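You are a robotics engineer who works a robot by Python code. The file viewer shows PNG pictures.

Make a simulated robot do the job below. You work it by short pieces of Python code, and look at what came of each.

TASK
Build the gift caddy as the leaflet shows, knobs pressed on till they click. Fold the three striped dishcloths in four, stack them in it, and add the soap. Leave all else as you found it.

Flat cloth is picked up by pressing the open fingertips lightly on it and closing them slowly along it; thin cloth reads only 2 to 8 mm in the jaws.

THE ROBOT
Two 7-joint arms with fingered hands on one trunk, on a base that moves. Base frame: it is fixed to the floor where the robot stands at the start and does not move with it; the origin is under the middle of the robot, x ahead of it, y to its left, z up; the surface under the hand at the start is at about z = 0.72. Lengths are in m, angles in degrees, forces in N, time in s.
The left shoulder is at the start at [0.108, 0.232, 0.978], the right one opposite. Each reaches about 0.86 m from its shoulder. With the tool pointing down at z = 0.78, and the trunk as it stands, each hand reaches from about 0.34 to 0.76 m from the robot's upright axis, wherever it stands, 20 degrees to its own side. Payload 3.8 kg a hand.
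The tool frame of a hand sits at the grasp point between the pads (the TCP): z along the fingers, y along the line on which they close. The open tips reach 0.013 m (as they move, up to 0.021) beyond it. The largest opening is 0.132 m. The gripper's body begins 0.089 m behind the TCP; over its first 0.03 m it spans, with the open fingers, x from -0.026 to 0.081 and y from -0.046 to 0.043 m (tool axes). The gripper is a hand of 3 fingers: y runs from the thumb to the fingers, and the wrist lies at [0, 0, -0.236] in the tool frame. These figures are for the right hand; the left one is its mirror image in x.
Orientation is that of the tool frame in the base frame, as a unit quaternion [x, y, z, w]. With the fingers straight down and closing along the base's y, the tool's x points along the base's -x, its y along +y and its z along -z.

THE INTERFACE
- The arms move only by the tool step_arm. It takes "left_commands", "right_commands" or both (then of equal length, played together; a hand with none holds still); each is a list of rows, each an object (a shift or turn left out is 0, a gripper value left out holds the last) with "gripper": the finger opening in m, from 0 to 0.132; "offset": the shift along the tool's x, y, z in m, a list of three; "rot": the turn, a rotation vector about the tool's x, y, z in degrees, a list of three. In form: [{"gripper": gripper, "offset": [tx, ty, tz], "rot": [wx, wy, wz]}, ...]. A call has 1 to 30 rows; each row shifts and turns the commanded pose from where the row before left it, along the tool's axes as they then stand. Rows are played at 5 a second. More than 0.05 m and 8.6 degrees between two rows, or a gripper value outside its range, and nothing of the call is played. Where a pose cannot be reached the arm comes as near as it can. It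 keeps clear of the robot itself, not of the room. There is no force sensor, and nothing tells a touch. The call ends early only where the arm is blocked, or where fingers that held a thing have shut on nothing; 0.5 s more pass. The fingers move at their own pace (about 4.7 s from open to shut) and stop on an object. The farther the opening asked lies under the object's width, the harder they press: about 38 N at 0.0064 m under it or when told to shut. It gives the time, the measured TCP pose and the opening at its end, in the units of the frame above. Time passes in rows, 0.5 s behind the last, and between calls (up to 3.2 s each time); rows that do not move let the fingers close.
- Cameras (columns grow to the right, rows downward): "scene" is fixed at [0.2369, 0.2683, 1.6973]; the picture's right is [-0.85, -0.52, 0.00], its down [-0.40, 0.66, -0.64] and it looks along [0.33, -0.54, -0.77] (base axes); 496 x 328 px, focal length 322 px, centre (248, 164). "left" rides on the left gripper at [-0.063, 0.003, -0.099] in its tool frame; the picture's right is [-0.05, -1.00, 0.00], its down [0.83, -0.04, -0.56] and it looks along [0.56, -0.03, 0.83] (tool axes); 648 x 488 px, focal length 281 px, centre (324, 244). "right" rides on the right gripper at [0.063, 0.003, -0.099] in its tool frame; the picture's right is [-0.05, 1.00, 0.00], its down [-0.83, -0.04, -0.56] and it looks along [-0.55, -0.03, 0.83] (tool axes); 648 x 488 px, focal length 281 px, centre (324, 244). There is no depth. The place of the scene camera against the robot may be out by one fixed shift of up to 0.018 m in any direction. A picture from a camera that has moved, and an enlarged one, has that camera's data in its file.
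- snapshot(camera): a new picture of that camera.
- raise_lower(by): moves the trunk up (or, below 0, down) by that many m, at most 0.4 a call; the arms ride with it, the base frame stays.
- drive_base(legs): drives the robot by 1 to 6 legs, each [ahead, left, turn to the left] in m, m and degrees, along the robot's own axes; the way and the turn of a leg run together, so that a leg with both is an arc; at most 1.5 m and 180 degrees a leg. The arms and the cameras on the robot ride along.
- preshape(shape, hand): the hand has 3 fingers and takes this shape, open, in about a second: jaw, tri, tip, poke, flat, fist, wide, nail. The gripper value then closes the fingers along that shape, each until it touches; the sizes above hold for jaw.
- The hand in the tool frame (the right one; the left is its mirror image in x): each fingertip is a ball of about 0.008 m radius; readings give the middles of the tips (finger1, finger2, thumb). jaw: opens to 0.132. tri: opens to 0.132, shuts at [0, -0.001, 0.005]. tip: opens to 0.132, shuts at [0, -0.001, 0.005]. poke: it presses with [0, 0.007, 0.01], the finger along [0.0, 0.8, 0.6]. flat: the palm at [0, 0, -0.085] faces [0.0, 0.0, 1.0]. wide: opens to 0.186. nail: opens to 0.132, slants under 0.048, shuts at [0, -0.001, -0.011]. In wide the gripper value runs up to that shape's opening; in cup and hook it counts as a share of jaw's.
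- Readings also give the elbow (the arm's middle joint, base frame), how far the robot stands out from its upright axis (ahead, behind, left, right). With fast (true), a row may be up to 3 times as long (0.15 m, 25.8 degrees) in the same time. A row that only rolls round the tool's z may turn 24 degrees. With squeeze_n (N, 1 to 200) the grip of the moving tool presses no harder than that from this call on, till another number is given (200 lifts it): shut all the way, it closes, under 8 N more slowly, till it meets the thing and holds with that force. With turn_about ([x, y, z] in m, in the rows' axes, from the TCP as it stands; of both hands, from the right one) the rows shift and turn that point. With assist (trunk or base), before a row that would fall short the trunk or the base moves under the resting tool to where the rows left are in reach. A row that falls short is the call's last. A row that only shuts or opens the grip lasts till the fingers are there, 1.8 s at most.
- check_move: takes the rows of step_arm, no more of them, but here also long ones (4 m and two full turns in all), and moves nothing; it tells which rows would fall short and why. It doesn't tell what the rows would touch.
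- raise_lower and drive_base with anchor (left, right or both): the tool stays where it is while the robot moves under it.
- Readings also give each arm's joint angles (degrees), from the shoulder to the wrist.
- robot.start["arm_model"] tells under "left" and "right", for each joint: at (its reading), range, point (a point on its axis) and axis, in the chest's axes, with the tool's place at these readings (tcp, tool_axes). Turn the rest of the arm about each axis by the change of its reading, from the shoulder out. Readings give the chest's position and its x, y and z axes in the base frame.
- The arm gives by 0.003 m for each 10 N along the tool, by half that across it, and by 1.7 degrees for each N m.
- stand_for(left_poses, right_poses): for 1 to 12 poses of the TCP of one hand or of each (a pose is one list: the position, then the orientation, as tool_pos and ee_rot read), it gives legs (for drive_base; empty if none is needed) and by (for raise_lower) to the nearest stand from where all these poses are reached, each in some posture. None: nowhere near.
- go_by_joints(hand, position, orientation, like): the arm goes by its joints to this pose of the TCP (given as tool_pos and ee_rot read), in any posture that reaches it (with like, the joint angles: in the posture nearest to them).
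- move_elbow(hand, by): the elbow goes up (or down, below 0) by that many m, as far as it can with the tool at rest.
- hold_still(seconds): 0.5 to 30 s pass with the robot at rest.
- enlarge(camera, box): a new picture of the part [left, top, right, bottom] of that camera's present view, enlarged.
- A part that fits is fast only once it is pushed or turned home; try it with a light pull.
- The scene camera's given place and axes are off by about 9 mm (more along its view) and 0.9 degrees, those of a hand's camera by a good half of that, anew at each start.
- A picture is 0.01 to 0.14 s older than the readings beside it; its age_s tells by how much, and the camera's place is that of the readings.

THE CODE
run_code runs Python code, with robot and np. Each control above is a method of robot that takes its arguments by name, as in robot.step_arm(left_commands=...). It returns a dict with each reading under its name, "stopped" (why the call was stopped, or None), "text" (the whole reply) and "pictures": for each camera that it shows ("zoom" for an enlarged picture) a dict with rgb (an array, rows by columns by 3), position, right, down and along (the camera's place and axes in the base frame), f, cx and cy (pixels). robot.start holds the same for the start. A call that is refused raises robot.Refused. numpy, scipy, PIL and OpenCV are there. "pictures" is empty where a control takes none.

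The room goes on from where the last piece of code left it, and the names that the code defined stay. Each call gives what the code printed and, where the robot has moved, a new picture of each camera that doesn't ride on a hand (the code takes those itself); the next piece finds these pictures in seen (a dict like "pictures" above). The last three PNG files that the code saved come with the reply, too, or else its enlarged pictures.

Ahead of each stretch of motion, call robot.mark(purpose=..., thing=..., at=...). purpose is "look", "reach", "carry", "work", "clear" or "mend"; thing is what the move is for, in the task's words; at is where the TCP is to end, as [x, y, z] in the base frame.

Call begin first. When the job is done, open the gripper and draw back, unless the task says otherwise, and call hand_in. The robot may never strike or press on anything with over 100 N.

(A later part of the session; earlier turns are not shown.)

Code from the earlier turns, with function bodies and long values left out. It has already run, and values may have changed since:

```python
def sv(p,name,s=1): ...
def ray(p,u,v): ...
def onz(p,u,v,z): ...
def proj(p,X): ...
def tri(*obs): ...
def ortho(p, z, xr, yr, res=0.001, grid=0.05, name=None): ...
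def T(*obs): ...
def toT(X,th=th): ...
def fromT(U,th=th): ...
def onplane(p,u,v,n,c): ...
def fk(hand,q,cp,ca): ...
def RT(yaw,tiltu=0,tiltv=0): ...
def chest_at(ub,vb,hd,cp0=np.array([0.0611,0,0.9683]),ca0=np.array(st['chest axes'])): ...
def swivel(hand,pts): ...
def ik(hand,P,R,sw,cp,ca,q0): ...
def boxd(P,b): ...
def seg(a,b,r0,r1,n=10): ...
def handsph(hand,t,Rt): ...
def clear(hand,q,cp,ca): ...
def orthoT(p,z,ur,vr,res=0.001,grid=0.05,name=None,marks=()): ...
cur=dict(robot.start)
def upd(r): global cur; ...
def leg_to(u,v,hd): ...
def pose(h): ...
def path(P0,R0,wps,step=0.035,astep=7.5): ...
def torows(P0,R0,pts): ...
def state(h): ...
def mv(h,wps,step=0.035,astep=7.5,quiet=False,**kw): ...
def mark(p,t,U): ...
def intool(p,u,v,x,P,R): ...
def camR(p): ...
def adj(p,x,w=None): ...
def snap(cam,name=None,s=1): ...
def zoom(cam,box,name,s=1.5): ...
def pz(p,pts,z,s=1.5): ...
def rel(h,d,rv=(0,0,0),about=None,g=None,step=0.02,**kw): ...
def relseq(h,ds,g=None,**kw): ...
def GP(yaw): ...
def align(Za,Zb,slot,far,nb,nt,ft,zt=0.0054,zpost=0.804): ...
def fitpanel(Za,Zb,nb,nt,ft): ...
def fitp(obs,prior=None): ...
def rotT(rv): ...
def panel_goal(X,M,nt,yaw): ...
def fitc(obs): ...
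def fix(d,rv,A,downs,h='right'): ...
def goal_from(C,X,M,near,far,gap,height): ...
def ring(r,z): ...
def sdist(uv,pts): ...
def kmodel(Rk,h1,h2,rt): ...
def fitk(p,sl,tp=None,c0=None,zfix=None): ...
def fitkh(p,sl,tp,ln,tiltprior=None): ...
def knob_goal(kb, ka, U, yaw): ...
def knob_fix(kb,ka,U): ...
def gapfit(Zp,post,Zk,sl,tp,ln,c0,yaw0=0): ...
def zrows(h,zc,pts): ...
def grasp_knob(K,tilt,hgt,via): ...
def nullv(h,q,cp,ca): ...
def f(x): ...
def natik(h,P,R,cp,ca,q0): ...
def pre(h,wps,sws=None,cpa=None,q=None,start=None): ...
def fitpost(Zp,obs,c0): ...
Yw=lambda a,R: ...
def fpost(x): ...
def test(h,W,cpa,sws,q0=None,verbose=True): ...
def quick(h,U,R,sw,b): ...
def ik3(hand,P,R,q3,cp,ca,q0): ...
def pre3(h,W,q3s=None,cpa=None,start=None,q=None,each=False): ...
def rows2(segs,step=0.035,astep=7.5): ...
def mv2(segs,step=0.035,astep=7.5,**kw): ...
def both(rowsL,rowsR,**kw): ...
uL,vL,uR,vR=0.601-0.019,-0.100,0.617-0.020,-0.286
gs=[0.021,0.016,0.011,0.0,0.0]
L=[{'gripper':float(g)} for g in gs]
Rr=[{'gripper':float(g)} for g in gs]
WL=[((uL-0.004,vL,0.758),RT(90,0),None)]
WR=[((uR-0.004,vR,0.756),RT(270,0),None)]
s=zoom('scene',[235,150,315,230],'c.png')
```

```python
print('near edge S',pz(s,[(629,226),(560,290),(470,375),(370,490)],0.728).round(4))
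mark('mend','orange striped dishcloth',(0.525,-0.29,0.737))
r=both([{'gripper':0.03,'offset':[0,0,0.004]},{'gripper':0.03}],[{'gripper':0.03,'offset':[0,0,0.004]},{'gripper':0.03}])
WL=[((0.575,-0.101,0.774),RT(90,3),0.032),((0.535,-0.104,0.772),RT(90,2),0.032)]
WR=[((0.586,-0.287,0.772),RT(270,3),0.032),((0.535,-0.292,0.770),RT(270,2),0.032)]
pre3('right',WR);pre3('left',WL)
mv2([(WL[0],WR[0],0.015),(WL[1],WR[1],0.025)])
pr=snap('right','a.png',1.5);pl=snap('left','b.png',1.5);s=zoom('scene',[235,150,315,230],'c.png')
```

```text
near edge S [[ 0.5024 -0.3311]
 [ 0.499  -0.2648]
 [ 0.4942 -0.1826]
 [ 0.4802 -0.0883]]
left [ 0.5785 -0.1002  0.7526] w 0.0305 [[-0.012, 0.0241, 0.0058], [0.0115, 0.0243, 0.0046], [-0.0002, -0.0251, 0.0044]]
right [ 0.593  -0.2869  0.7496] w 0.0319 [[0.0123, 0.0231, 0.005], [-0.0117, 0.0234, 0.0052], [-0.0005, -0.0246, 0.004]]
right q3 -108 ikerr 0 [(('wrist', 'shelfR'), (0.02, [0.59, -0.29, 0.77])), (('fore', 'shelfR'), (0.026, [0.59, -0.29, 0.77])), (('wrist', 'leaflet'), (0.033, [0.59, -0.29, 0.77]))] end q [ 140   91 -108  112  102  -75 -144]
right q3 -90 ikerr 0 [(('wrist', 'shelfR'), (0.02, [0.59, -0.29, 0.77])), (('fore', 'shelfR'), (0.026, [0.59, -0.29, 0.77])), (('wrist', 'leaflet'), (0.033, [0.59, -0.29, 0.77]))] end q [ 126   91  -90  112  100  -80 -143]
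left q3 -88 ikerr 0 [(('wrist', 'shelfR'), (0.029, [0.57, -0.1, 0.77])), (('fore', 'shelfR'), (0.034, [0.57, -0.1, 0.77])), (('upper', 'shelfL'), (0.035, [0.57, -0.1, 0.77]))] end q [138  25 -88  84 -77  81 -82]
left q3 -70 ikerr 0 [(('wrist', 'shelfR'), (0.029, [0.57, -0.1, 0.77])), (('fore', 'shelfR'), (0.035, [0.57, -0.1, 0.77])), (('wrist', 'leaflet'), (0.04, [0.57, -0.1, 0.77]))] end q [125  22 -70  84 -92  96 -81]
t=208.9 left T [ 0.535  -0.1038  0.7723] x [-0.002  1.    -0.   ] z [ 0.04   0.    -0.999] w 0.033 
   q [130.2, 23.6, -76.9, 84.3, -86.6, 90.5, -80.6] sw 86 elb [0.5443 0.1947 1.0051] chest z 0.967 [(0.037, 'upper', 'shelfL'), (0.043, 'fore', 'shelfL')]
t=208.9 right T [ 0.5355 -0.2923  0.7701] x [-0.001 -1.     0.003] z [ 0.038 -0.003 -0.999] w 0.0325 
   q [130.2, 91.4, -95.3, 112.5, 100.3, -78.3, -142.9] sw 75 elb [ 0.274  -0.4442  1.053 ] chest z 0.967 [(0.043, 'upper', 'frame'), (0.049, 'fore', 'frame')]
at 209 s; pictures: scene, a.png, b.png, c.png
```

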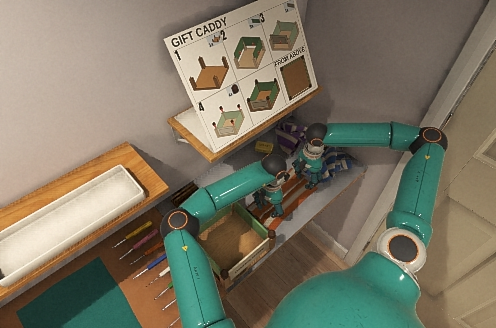

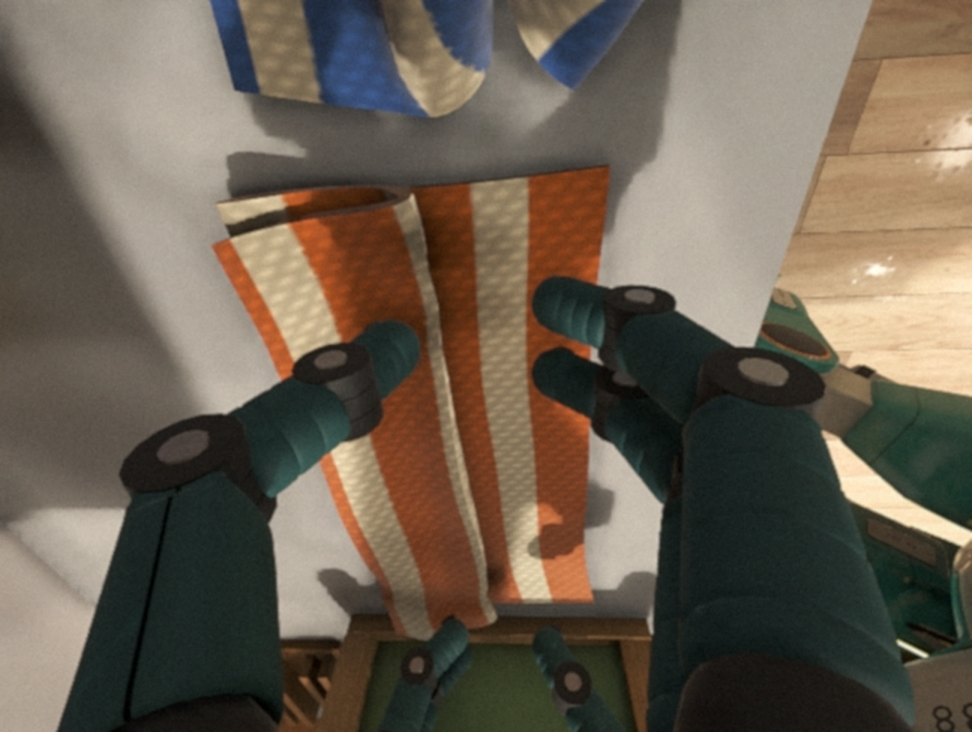

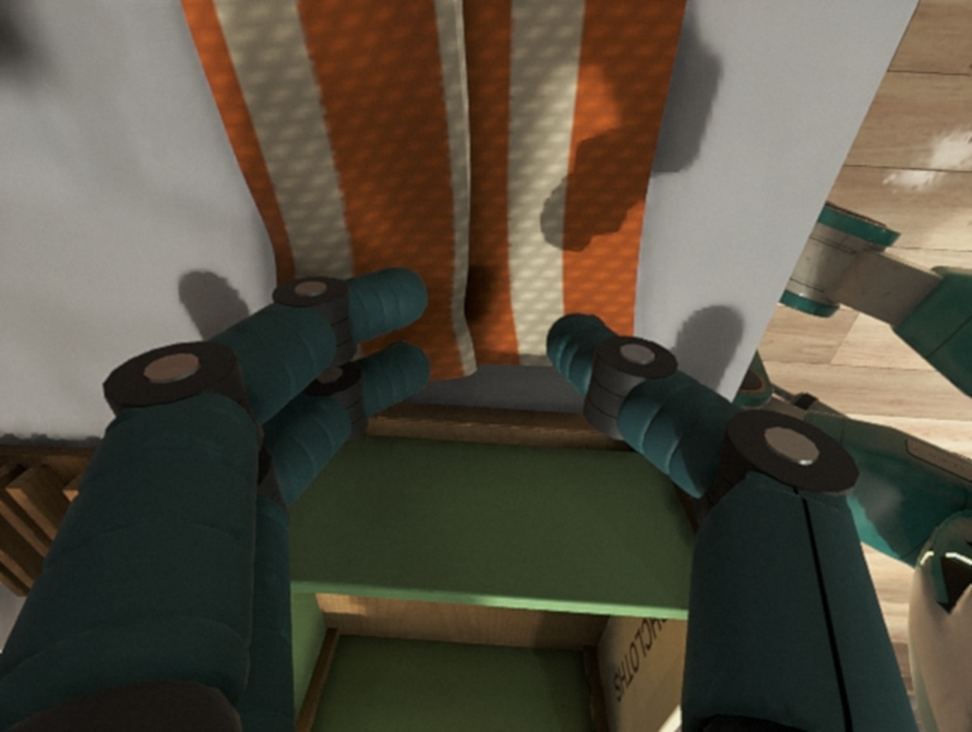

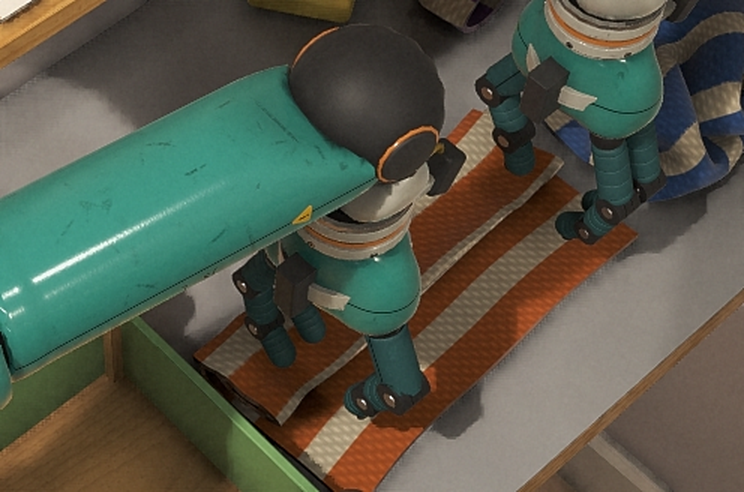

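```python
print('near R',pz(pr,[(609,166),(600,270),(590,350),(588,420)],0.7275).round(4),'loop',pz(pr,[(425,250),(445,350)],0.733).round(4))
print('near L',pz(pl,[(660,130),(643,215),(635,290),(635,330),(520,365)],0.729).round(4),'loop',pz(pl,[(470,200),(467,290)],0.735).round(4))
def layW(v,yaw,u0):
    return [((u0+0.045,v,0.80),RT(yaw,4),None),((u0+0.035,v,0.90),RT(yaw,10),None),((u0+0.01,v,0.975),RT(yaw,12),None),((u0,v,0.955),RT(yaw,12),None),((u0+0.125,v,0.827),RT(yaw,15),None),((u0+0.04,v,0.745),RT(yaw,10),None)]
pre3('right',layW(-0.297,270,0.465),each=True);pre3('left',layW(-0.105,90,0.465),each=True)
L,Rr=rows2(list(zip(layW(-0.105,90,0.465),layW(-0.297,270,0.465))));print(len(L));print(robot.check_move(left_commands=L,right_commands=Rr)['text'])
```

```text
near R [[ 0.4927 -0.3339]
 [ 0.4922 -0.2999]
 [ 0.493  -0.2666]
 [ 0.4909 -0.2299]] loop [[ 0.553  -0.3115]
 [ 0.5504 -0.2718]]
near L [[ 0.4889 -0.1566]
 [ 0.4876 -0.1326]
 [ 0.4837 -0.1069]
 [ 0.4797 -0.091 ]
 [ 0.5212 -0.0717]] loop [[ 0.5432 -0.135 ]
 [ 0.5432 -0.1052]]
     [ 0.51  -0.297  0.8  ] [ 143   97 -105  118  102  -79 -143] sw 76 (0.037, 'upper', 'frame')
     [ 0.5   -0.297  0.9  ] [ 160  102 -105  118  108  -89 -143] sw 85 (0.041, 'upper', 'frame')
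     [ 0.475 -0.297  0.975] [ 169  103 -101  116  113 -100 -143] sw 94 (0.047, 'upper', 'frame')
     [ 0.465 -0.297  0.955] [ 169  106 -103  120  112  -98 -142] sw 94 (0.049, 'upper', 'frame')
     [ 0.59  -0.297  0.827] [ 145   92 -105  110   99  -71 -144] sw 75 (0.048, 'wrist', 'shelfR')
     [ 0.505 -0.297  0.745] [ 134  100 -105  125   91  -67 -138] sw 73 (0.03, 'upper', 'frame')
right q3 -105 ikerr 0 [(('upper', 'frame'), (0.03, [0.5, -0.3, 0.74])), (('fore', 'frame'), (0.036, [0.5, -0.3, 0.74])), (('upper', 'wallR'), (0.048, [0.5, -0.3, 0.74]))] end q [ 134  100 -105  125   91  -67 -138]
     [ 0.51  -0.297  0.8  ] [ 128   98  -87  118  101  -82 -142] sw 79 (0.032, 'upper', 'frame')
     [ 0.5   -0.297  0.9  ] [ 144  102  -87  119  107  -91 -143] sw 87 (0.036, 'upper', 'frame')
     [ 0.475 -0.297  0.975] [ 157  103  -87  116  113 -101 -142] sw 95 (0.043, 'upper', 'frame')
     [ 0.465 -0.297  0.955] [ 155  106  -87  120  112  -99 -142] sw 95 (0.046, 'upper', 'frame')
     [ 0.59  -0.297  0.827] [ 130   92  -87  110   96  -76 -144] sw 80 (0.042, 'upper', 'frame')
     [ 0.505 -0.297  0.745] [ 118  101  -87  126   90  -70 -138] sw 76 (0.026, 'upper', 'frame')
right q3 -87 ikerr 0 [(('upper', 'frame'), (0.026, [0.5, -0.3, 0.74])), (('fore', 'frame'), (0.032, [0.5, -0.3, 0.74])), (('upper', 'wallR'), (0.044, [0.5, -0.3, 0.74]))] end q [ 118  101  -87  126   90  -70 -138]
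     [ 0.51  -0.105  0.8  ] [142  25 -87  89 -76  82 -77] sw 71 (0.046, 'upper', 'shelfL')
     [ 0.5   -0.105  0.9  ] [156  26 -87  87 -68  87 -78] sw 63 (0.099, 'palm', 'shelfR')
     [ 0.475 -0.105  0.975] [166  26 -87  83 -60  91 -80] sw 56 (0.125, 'palm', 'shelfR')
     [ 0.465 -0.105  0.955] [165  26 -87  87 -61  89 -76] sw 56 (0.133, 'palm', 'shelfR')
     [ 0.59  -0.105  0.827] [143  26 -87  82 -85  86 -83] sw 71 (0.047, 'upper', 'shelfL')
     [ 0.505 -0.105  0.745] [136  22 -87  94 -89  83 -69] sw 75 (0.039, 'upper', 'shelfL')
left q3 -87 ikerr 0 [(('upper', 'shelfL'), (0.039, [0.5, -0.1, 0.74])), (('fore', 'shelfL'), (0.045, [0.5, -0.1, 0.74])), (('wrist', 'shelfR'), (0.048, [0.59, -0.1, 0.83]))] end q [136  22 -87  94 -89  83 -69]
     [ 0.51  -0.105  0.8  ] [128  22 -69  88 -91  98 -75] sw 93 (0.043, 'upper', 'shelfL')
     [ 0.5   -0.105  0.9  ] [143  23 -69  87 -82 102 -74] sw 84 (0.053, 'upper', 'shelfL')
     [ 0.475 -0.105  0.975] [154  23 -69  83 -74 104 -74] sw 77 (0.103, 'upper', 'tray')
     [ 0.465 -0.105  0.955] [152  23 -69  87 -75 103 -71] sw 77 (0.094, 'upper', 'shelfL')
     [ 0.59  -0.105  0.827] [ 131   23  -69   82 -100  100  -84] sw 92 (0.037, 'upper', 'shelfL')
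     [ 0.505 -0.105  0.745] [ 120   18  -69   94 -104  101  -71] sw 99 (0.079, 'upper', 'shelfL')
left q3 -69 ikerr 0 [(('upper', 'shelfL'), (0.036, [0.56, -0.1, 0.85])), (('fore', 'shelfL'), (0.042, [0.56, -0.1, 0.85])), (('wrist', 'shelfR'), (0.048, [0.59, -0.1, 0.83]))] end q [ 120   18  -69   94 -104  101  -71]
19
every row is in reach
left fingertips at the last pose, as now bent (base frame): [[0.476, -0.26, 0.744], [0.482, -0.237, 0.744], [0.432, -0.235, 0.737]]
right fingertips at the last pose, as now bent (base frame): [[0.377, -0.431, 0.736], [0.384, -0.408, 0.736], [0.426, -0.433, 0.745]]
at 209 s; pictures: scene
```

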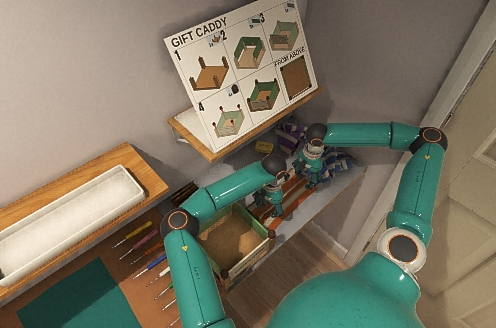

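```python
uL,vL,uR,vR=0.483+0.020,-0.105,0.4925+0.020,-0.298
mark('reach','orange striped dishcloth',(uR,vR,0.737))
WL=[((uL,vL,0.751),RT(90,2),0.026),((uL,vL,0.738),RT(90,2),0.026)]
WR=[((uR,vR,0.749),RT(270,2),0.026),((uR,vR,0.7355),RT(270,1),0.026)]
mv2([(WL[0],WR[0],0.02),(WL[1],WR[1],0.005)])
mark('work','orange striped dishcloth',(uR,vR,0.737))
def shut(hs,g0,sq=20):
    gs=list(np.arange(g0-0.005,0.009,-0.005))+[0.0,0.0]
    r=upd(robot.step_arm(**{h+'_commands':[{'gripper':float(g)} for g in gs] for h in hs},squeeze_n=sq))
    for h in hs: print(h,toT(pose(h)[0]),'w',cur[h+'_width'],cur[h+'_fingertips'])
shut(('left','right'),0.026)
Zr=zoom('right',[220,110,460,290],'a.png');Zl=zoom('left',[220,130,460,310],'b.png')
```

```text
t=210.4 left T [ 0.5026 -0.1051  0.7388] x [-0.002  1.    -0.   ] z [ 0.03  0.   -1.  ] w 0.0269 
   q [127.4, 22.0, -78.7, 89.2, -88.9, 87.9, -74.8] sw 86 elb [0.5439 0.1894 0.987 ] chest z 0.9681 [(0.047, 'upper', 'shelfL'), (0.053, 'fore', 'shelfL')]
t=210.4 right T [ 0.5124 -0.2979  0.7372] x [-0.001 -1.     0.   ] z [ 0.02 -0.   -1.  ] w 0.0263 
   q [128.2, 93.6, -99.3, 116.3, 97.9, -73.8, -142.2] sw 72 elb [ 0.2622 -0.4508  1.048 ] chest z 0.9681 [(0.037, 'upper', 'frame'), (0.043, 'fore', 'frame')]
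left [ 0.5027 -0.1051  0.739 ] w 0.0067 [[-0.0117, 0.0082, 0.0034], [0.0118, 0.0085, 0.0038], [0.0, -0.0075, 0.0008]]
right [ 0.5122 -0.2975  0.7363] w 0.0064 [[0.0118, 0.0088, 0.0045], [-0.0122, 0.0028, 0.0007], [-0.0005, -0.0065, 0.0012]]
at 212 s; pictures: scene, a.png, b.png
```

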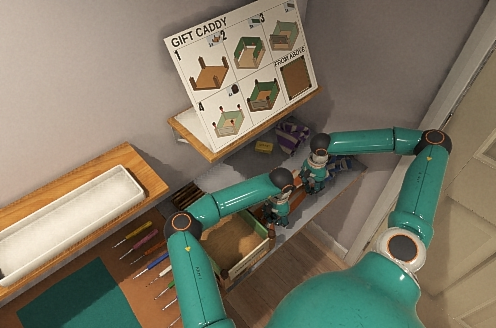

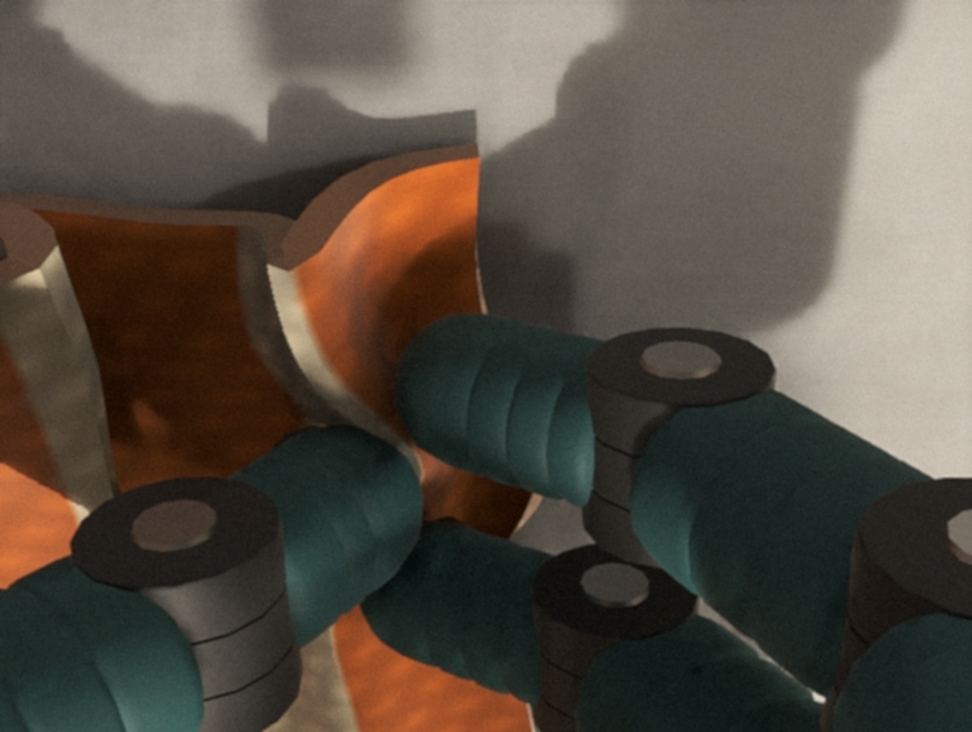

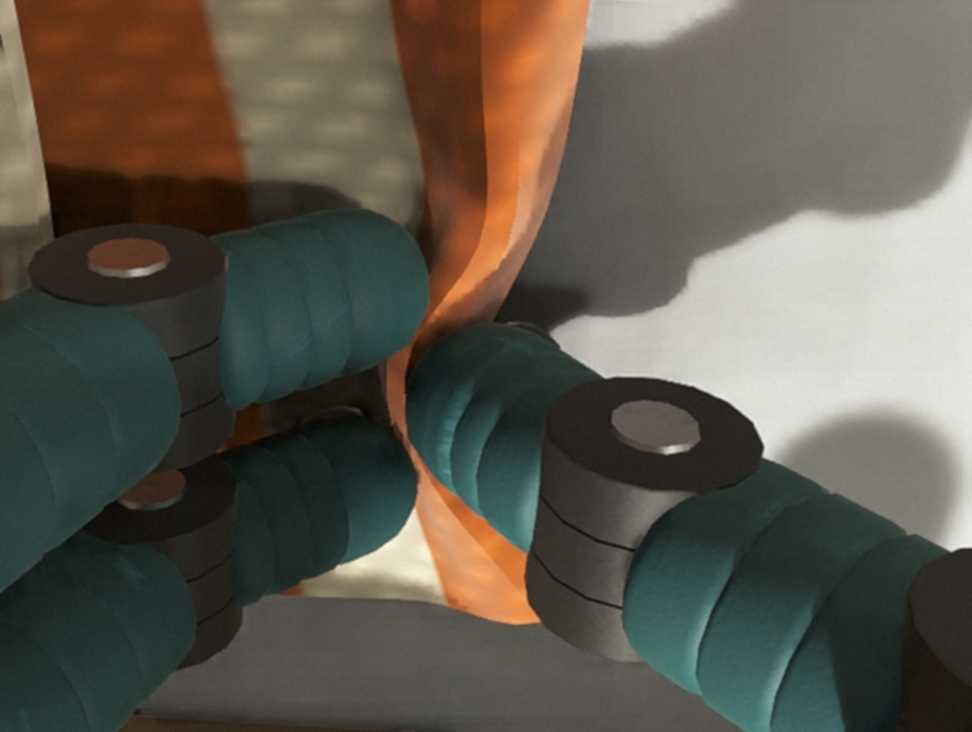

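```python
WL=[((uL+0.002,vL,0.752),RT(90,2),None),((0.512,vL-0.002,0.80),RT(90,4),None)]
WR=[((uR,vR,0.750),RT(270,2),None),((0.515,vR,0.798),RT(270,4),None)]
mv2([(WL[0],WR[0],0.008),(WL[1],WR[1],0.018)]);print(cur['left_fingertips'],cur['right_fingertips'])
pr=snap('right','a.png',1.5);pl=snap('left','b.png',1.5)
```

```text
t=213.8 left T [ 0.5119 -0.1067  0.7996] x [0.005 1.    0.001] z [ 0.068  0.001 -0.998] w 0.0042 
   q [133.0, 23.0, -75.2, 87.7, -85.5, 92.6, -76.3] sw 85 elb [0.5399 0.1889 1.0221] chest z 0.968 [(0.036, 'upper', 'shelfL'), (0.042, 'fore', 'shelfL')]
t=213.8 right T [ 0.5148 -0.2982  0.7975] x [ 0.    -1.    -0.004] z [ 0.065  0.004 -0.998] w 0.0017 
   q [132.8, 96.8, -93.8, 116.9, 101.6, -80.6, -143.0] sw 78 elb [ 0.244  -0.4529  1.0592] chest z 0.968 [(0.034, 'upper', 'frame'), (0.04, 'fore', 'frame')]
[[-0.012, 0.001, 0.0004], [0.0118, 0.0085, 0.0038], [-0.0003, -0.0037, 0.0002]] [[0.012, 0.0093, 0.0046], [-0.0125, -0.0006, 0.0013], [0.0, -0.0042, 0.0023]]
at 214 s; pictures: scene, a.png, b.png
```

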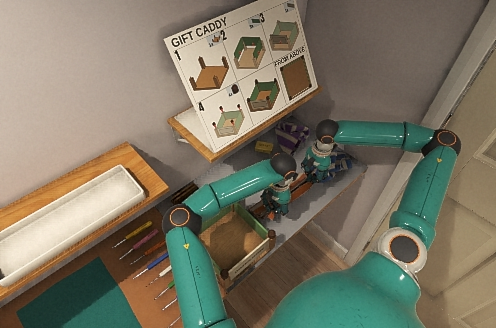

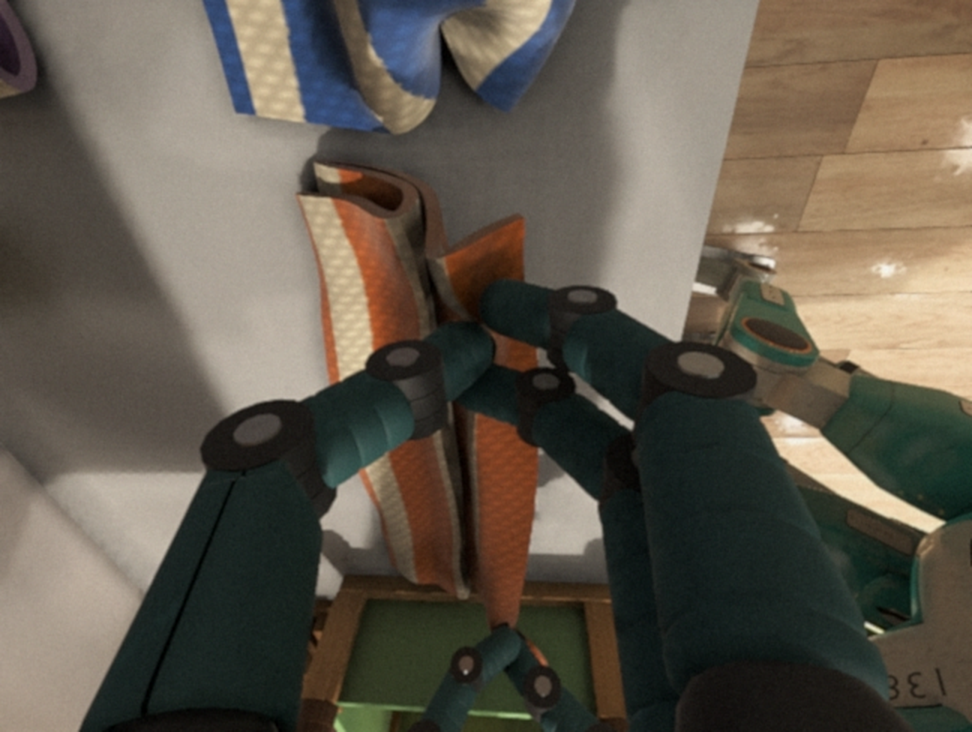

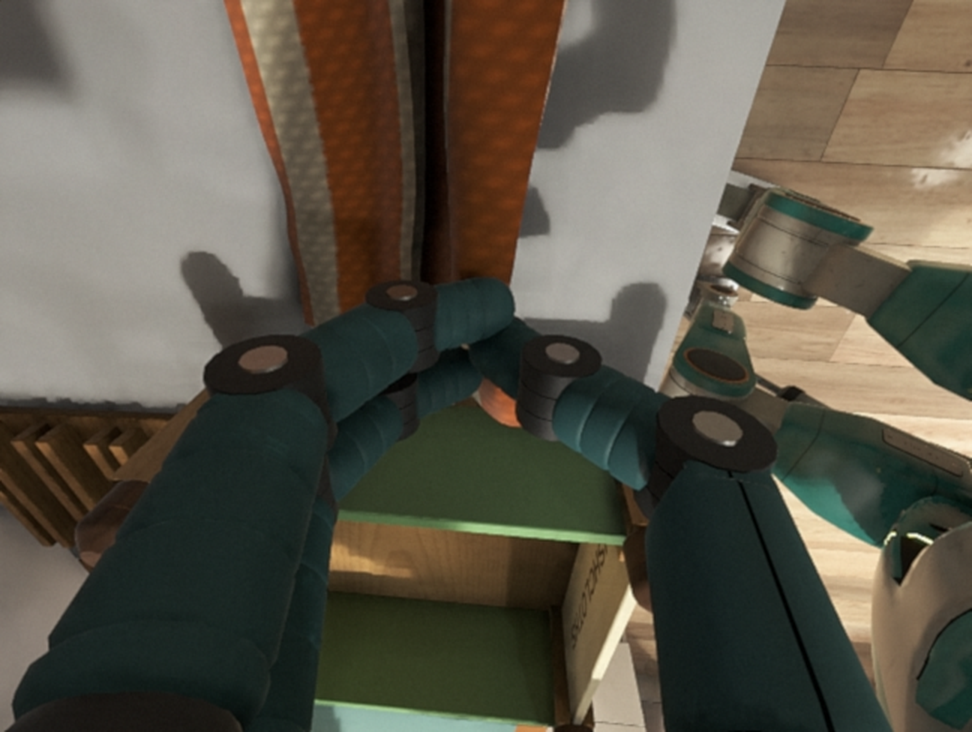

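```python
WL=[((0.512,-0.110,0.90),RT(90,7),None),((0.495,-0.111,0.975),RT(90,8),None),((0.468,-0.111,0.985),RT(90,8),None)]
WR=[((0.512,-0.298,0.893),RT(270,7),None),((0.493,-0.298,0.965),RT(270,8),None),((0.465,-0.298,0.975),RT(270,8),None)]
mv2([(WL[0],WR[0],0.025),(WL[1],WR[1],0.025),(WL[2],WR[2],0.012)]);print(cur['left_fingertips'],cur['right_fingertips'])
pr=snap('right','a.png',1.5);pl=snap('left','b.png',1.5);s=zoom('scene',[235,130,365,250],'c.png')
```

```text
t=216.8 left T [ 0.4678 -0.1113  0.9847] x [0.002 1.    0.002] z [ 0.144  0.002 -0.99 ] w 0.0034 
   q [151.8, 21.1, -64.7, 78.6, -74.0, 107.6, -75.1] sw 82 elb [0.4931 0.1671 1.1288] chest z 0.9684 [(0.099, 'upper', 'shelfL'), (0.103, 'upper', 'tray')]
t=216.8 right T [ 0.465  -0.298   0.9743] x [-0.    -1.    -0.003] z [ 0.139  0.003 -0.99 ] w 0.0003 
   q [150.7, 102.0, -80.6, 114.4, 115.2, -104.9, -141.8] sw 96 elb [ 0.2064 -0.4524  1.087 ] chest z 0.9684 [(0.041, 'upper', 'frame'), (0.047, 'fore', 'frame')]
[[-0.012, 0.001, 0.0004], [0.0118, 0.0085, 0.0038], [0.0003, -0.004, 0.0004]] [[0.012, 0.0093, 0.0046], [-0.0125, -0.0006, 0.0013], [0.0, -0.0042, 0.0023]]
at 218 s; pictures: scene, a.png, b.png, c.png
```

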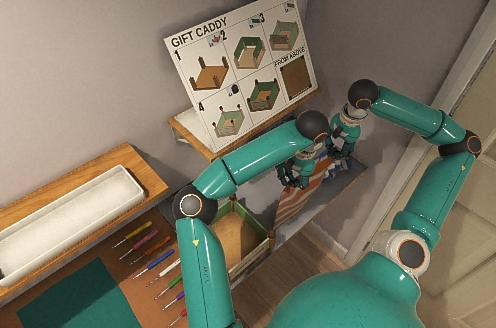

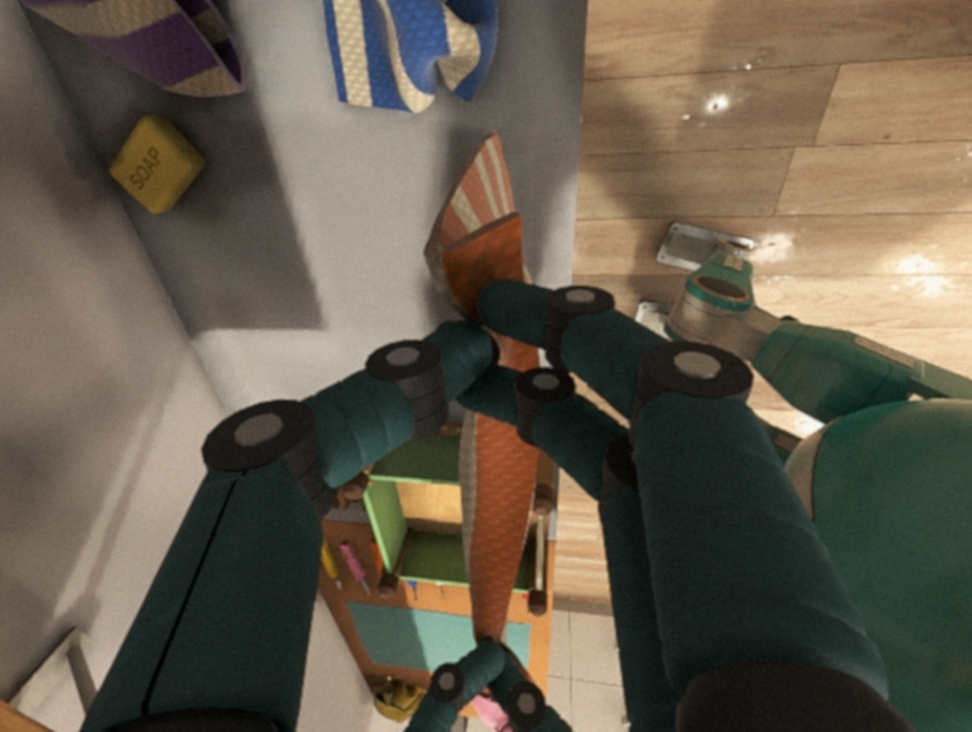

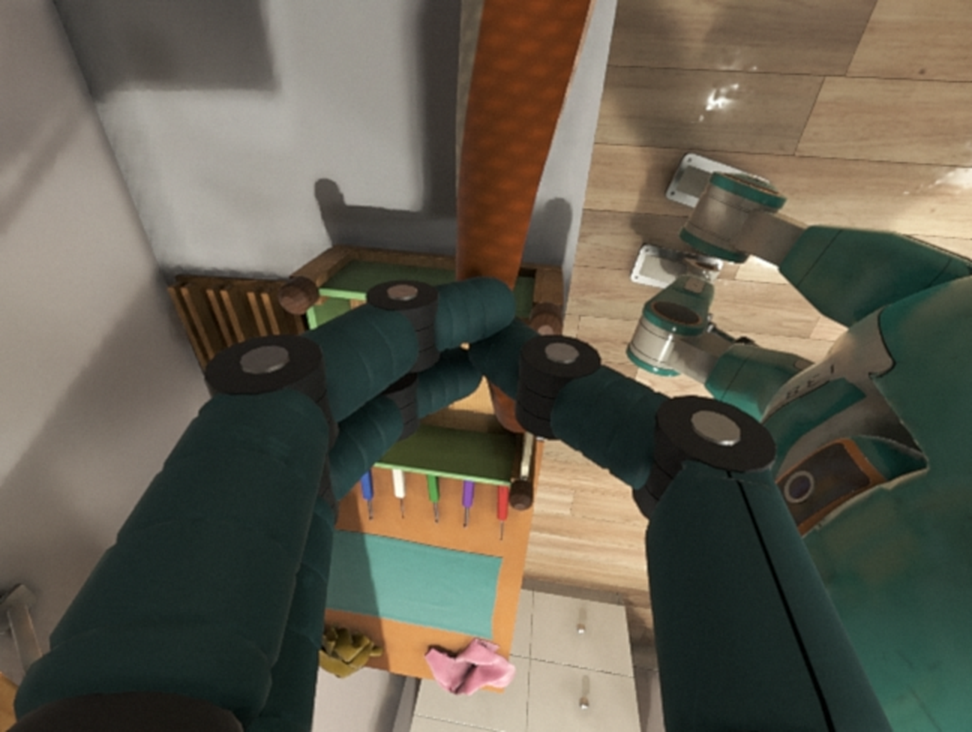

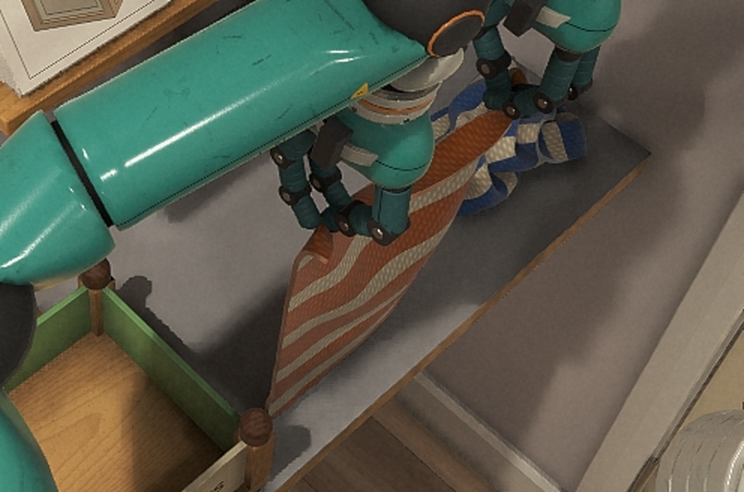

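```python
for z in (0.73,0.74,0.75): print(z,'R',pz(pr,[(495,130)],z).round(4),'S',pz(s,[(271,417),(330,367),(385,315),(420,265)],z).round(4).tolist())
s=zoom('scene',[270,160,330,240],'c.png');Zr=zoom('right',[270,70,390,220],'a.png')
```

```text
0.73 R [[ 0.4858 -0.3356]] S [[0.4726, -0.0837], [0.4727, -0.1535], [0.4764, -0.2262], [0.4908, -0.2885]]
0.74 R [[ 0.4846 -0.3364]] S [[0.4693, -0.0794], [0.4694, -0.1485], [0.473, -0.2205], [0.4873, -0.2821]]
0.75 R [[ 0.4835 -0.3371]] S [[0.4659, -0.0751], [0.466, -0.1434], [0.4697, -0.2147], [0.4837, -0.2757]]
at 220 s; pictures: c.png, a.png
```

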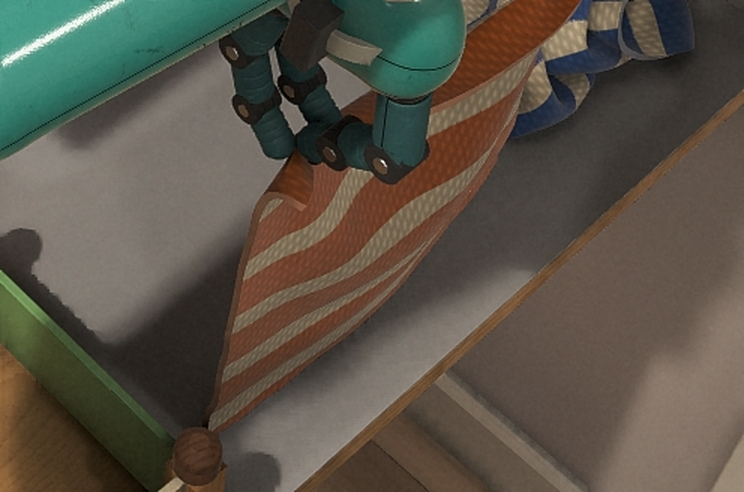

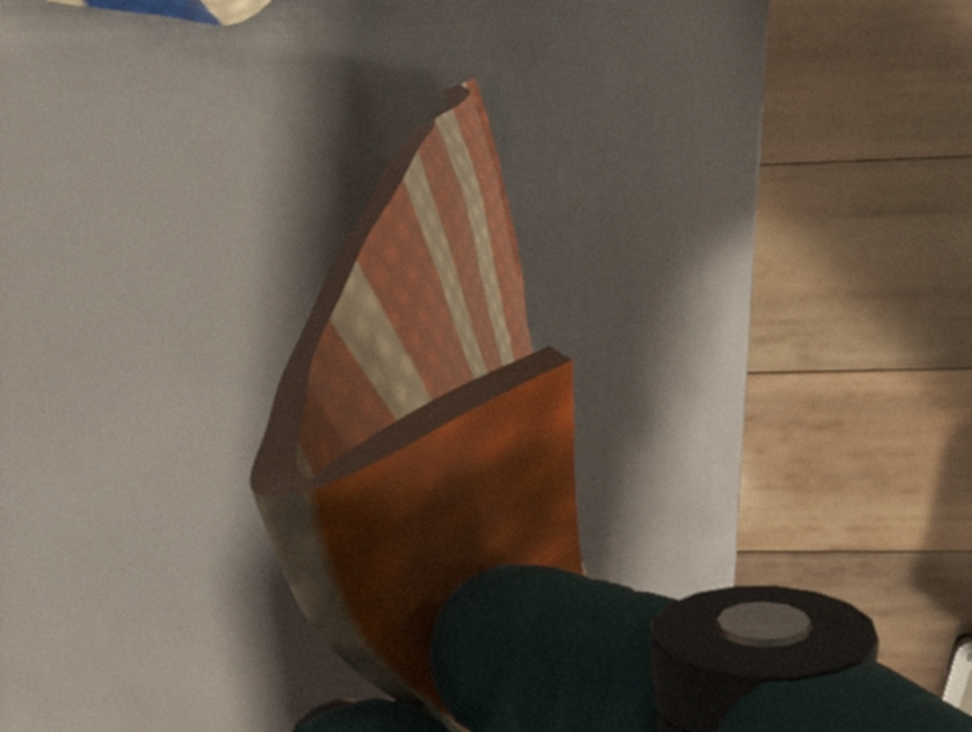

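```python
mark('work','orange striped dishcloth',(0.60,-0.298,0.825))
WL=[((0.470,-0.111,0.968),RT(90,8),None),((0.492,-0.111,0.952),RT(90,9),None),((0.603,-0.111,0.836),RT(90,18),None)]
WR=[((0.464,-0.298,0.958),RT(270,8),None),((0.486,-0.298,0.942),RT(270,9),None),((0.600,-0.298,0.826),RT(270,18),None)]
pre3('right',WR);pre3('left',WL)
mv2([(WL[0],WR[0],0.01),(WL[1],WR[1],0.012),(WL[2],WR[2],0.02)]);print(cur['left_fingertips'],cur['right_fingertips'])
pr=snap('right','a.png',1.5);pl=snap('left','b.png',1.5);s=zoom('scene',[235,150,335,245],'c.png')
```

```text
right q3 -91 ikerr 0 [(('upper', 'frame'), (0.037, [0.53, -0.3, 0.9])), (('fore', 'frame'), (0.043, [0.53, -0.3, 0.9])), (('wrist', 'shelfR'), (0.049, [0.6, -0.3, 0.83]))] end q [ 132   93  -91  110   94  -72 -143]
right q3 -73 ikerr 0 [(('upper', 'frame'), (0.033, [0.53, -0.3, 0.9])), (('fore', 'frame'), (0.039, [0.53, -0.3, 0.9])), (('wrist', 'shelfR'), (0.049, [0.6, -0.3, 0.83]))] end q [ 118   92  -73  110   92  -77 -143]
left q3 -75 ikerr 0 [(('upper', 'shelfL'), (0.037, [0.6, -0.11, 0.84])), (('fore', 'shelfL'), (0.043, [0.6, -0.11, 0.84])), (('wrist', 'shelfR'), (0.043, [0.6, -0.11, 0.84]))] end q [135  23 -75  80 -98  96 -85]
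left q3 -57 ikerr 0 [(('wrist', 'shelfR'), (0.043, [0.6, -0.11, 0.84])), (('upper', 'shelfL'), (0.046, [0.54, -0.11, 0.91])), (('fore', 'shelfL'), (0.052, [0.54, -0.11, 0.91]))] end q [ 123   18  -57   79 -115  110  -89]
t=223.6 left T [ 0.6029 -0.1111  0.8354] x [-0.001  1.    -0.001] z [ 0.303 -0.    -0.953] w 0.0034 
   q [138.0, 23.8, -78.8, 79.6, -94.2, 92.5, -84.3] sw 80 elb [0.5339 0.1876 1.05  ] chest z 0.9676 [(0.04, 'upper', 'shelfL'), (0.043, 'wrist', 'shelfR')]
t=223.6 right T [ 0.5999 -0.298   0.8267] x [ 0.002 -1.     0.003] z [ 0.312 -0.002 -0.95 ] w 0.0003 
   q [133.4, 92.6, -91.7, 110.5, 94.3, -71.7, -143.1] sw 79 elb [ 0.2666 -0.4443  1.062 ] chest z 0.9676 [(0.042, 'upper', 'frame'), (0.048, 'fore', 'frame')]
[[-0.012, 0.001, 0.0004], [0.0126, 0.0087, 0.0049], [0.0003, -0.004, 0.0004]] [[0.012, 0.0093, 0.0046], [-0.0125, -0.0006, 0.0013], [0.0, -0.0042, 0.0023]]
at 224 s; pictures: scene, a.png, b.png, c.png
```

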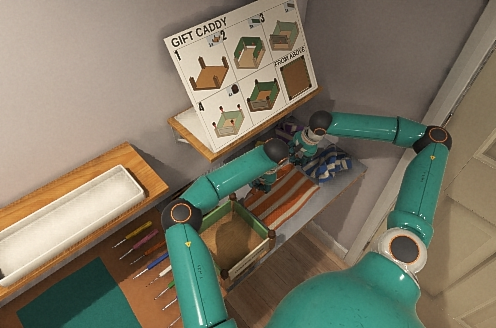

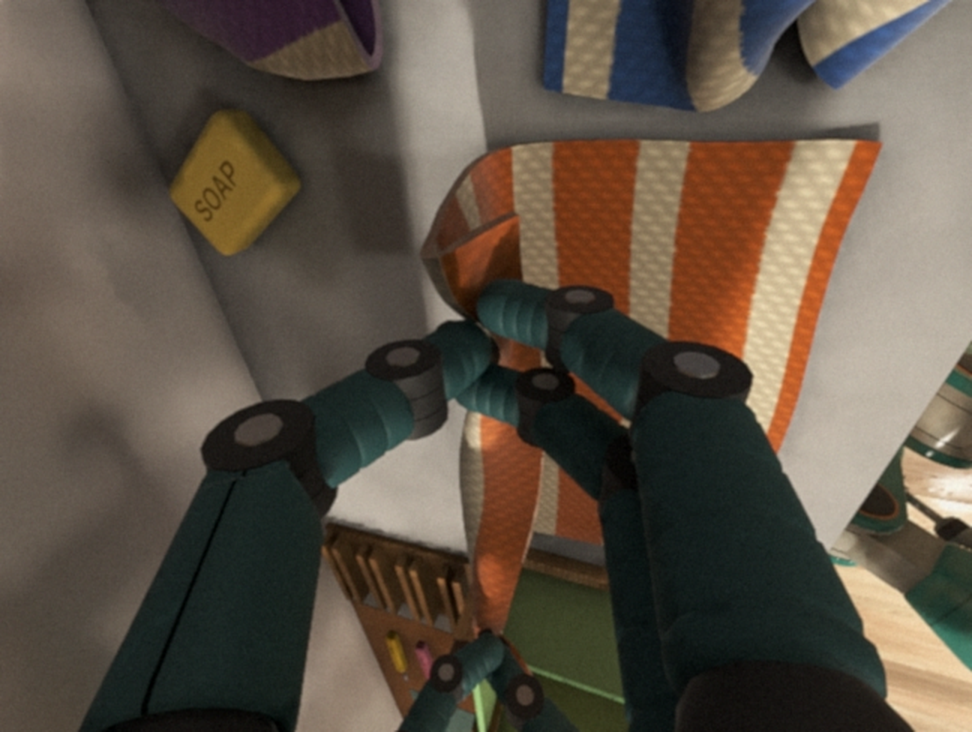

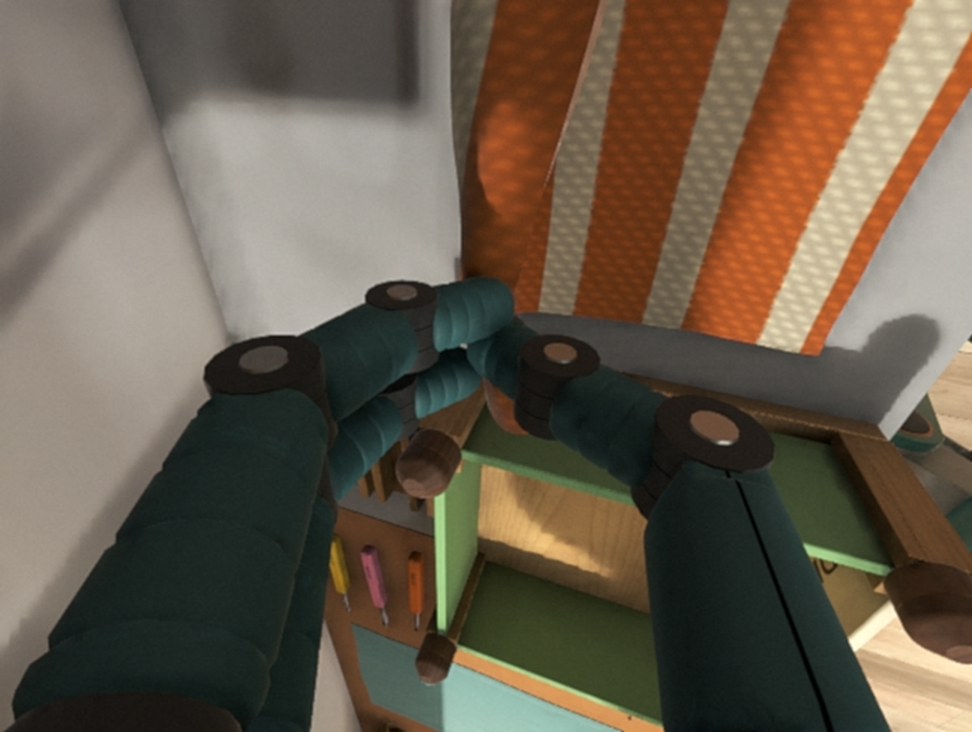

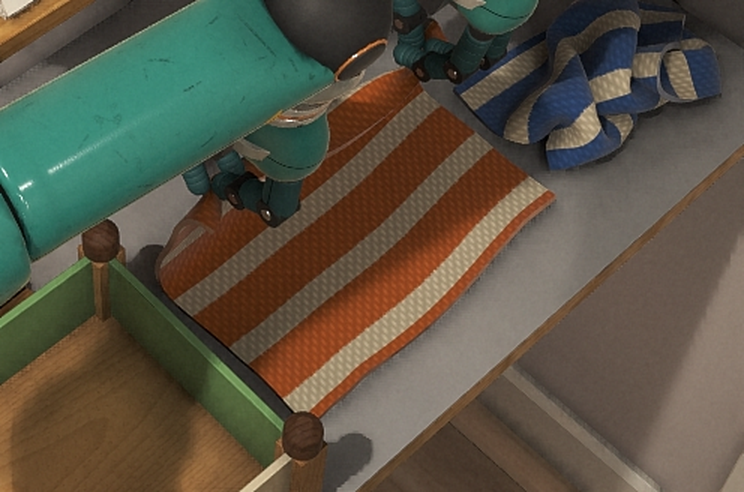

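```python
print('R',pz(pr,[(881,143),(840,250),(815,340),(780,450),(640,141)],0.7275).round(4).tolist())
print('L',pz(pl,[(818,355),(860,275),(905,200),(970,100),(645,322)],0.729).round(4).tolist())
print('S',pz(s,[(556,198),(420,335),(320,417),(230,347)],0.7275).round(4).tolist())
```

```text
R [[0.4843, -0.3391], [0.4832, -0.302], [0.4787, -0.2622], [0.4732, -0.197], [0.5628, -0.3412]]
L [[0.4759, -0.0786], [0.4773, -0.1166], [0.4768, -0.1457], [0.4748, -0.1768], [0.552, -0.0794]]
S [[0.4889, -0.3365], [0.4763, -0.1804], [0.4775, -0.0869], [0.5546, -0.0788]]
at 224 s; pictures: none, as the robot has not moved
```

```python
uL,vL,uR,vR=0.477+0.029,-0.112,0.483+0.038,-0.303
WL=[((0.575,vL,0.815),RT(90,16),None),((uL+0.012,vL,0.765),RT(90,12),None),((uL,vL,0.749),RT(90,10),None)]
WR=[((0.578,vR,0.806),RT(270,16),None),((uR+0.01,vR,0.762),RT(270,12),None),((uR,vR,0.747),RT(270,10),None)]
pre3('right',WR);pre3('left',WL)
mark('work','orange striped dishcloth',WR[-1][0])
mv2([(WL[0],WR[0],0.02),(WL[1],WR[1],0.02),(WL[2],WR[2],0.012)])
mark('clear','orange striped dishcloth',(0.52,-0.30,0.78))
r=both([{'gripper':0.034}],[{'gripper':0.034}])
pr=snap('right','a.png',1.5);pl=snap('left','b.png',1.5);s=zoom('scene',[235,150,335,245],'c.png')
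```

```text
right q3 -102 ikerr 0 [(('upper', 'frame'), (0.03, [0.53, -0.3, 0.76])), (('fore', 'frame'), (0.036, [0.53, -0.3, 0.76])), (('upper', 'wallR'), (0.05, [0.53, -0.3, 0.76]))] end q [ 131   99 -102  122   92  -67 -140]
right q3 -84 ikerr 0 [(('upper', 'frame'), (0.026, [0.53, -0.3, 0.76])), (('fore', 'frame'), (0.032, [0.53, -0.3, 0.76])), (('upper', 'wallR'), (0.045, [0.52, -0.3, 0.75]))] end q [ 116   99  -84  122   91  -71 -140]
left q3 -89 ikerr 0 [(('upper', 'shelfL'), (0.044, [0.51, -0.11, 0.75])), (('fore', 'shelfL'), (0.05, [0.51, -0.11, 0.75])), (('upper', 'tray'), (0.064, [0.51, -0.11, 0.75]))] end q [138  21 -89  92 -87  81 -70]
left q3 -71 ikerr 0 [(('upper', 'shelfL'), (0.04, [0.57, -0.11, 0.82])), (('fore', 'shelfL'), (0.046, [0.57, -0.11, 0.82])), (('fore', 'shelfR'), (0.061, [0.57, -0.11, 0.82]))] end q [ 122   18  -71   92 -102   98  -71]
t=226.3 left T [ 0.5057 -0.1121  0.7488] x [ 0.001  1.    -0.001] z [ 0.174 -0.001 -0.985] w 0.0034 
   q [130.5, 20.4, -80.3, 92.0, -94.3, 89.0, -69.7] sw 83 elb [0.5377 0.178  1.0019] chest z 0.9676 [(0.044, 'upper', 'shelfL'), (0.05, 'fore', 'shelfL')]
t=226.3 right T [ 0.5211 -0.3035  0.747 ] x [-0.002 -1.     0.002] z [ 0.173 -0.003 -0.985] w 0.0003 
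   q [125.0, 98.9, -94.6, 121.7, 91.3, -68.8, -139.8] sw 74 elb [ 0.2335 -0.4591  1.045 ] chest z 0.9676 [(0.028, 'upper', 'frame'), (0.034, 'fore', 'frame')]
left [ 0.5059 -0.112   0.7491] w 0.0347 [[-0.0115, 0.0239, 0.0056], [0.0125, 0.0245, 0.0049], [0.0005, -0.0263, 0.0032]]
right [ 0.5213 -0.3033  0.7476] w 0.0361 [[0.0124, 0.0265, 0.0046], [-0.0125, 0.0255, 0.005], [-0.0002, -0.0269, 0.0042]]
at 228 s; pictures: scene, a.png, b.png, c.png
```

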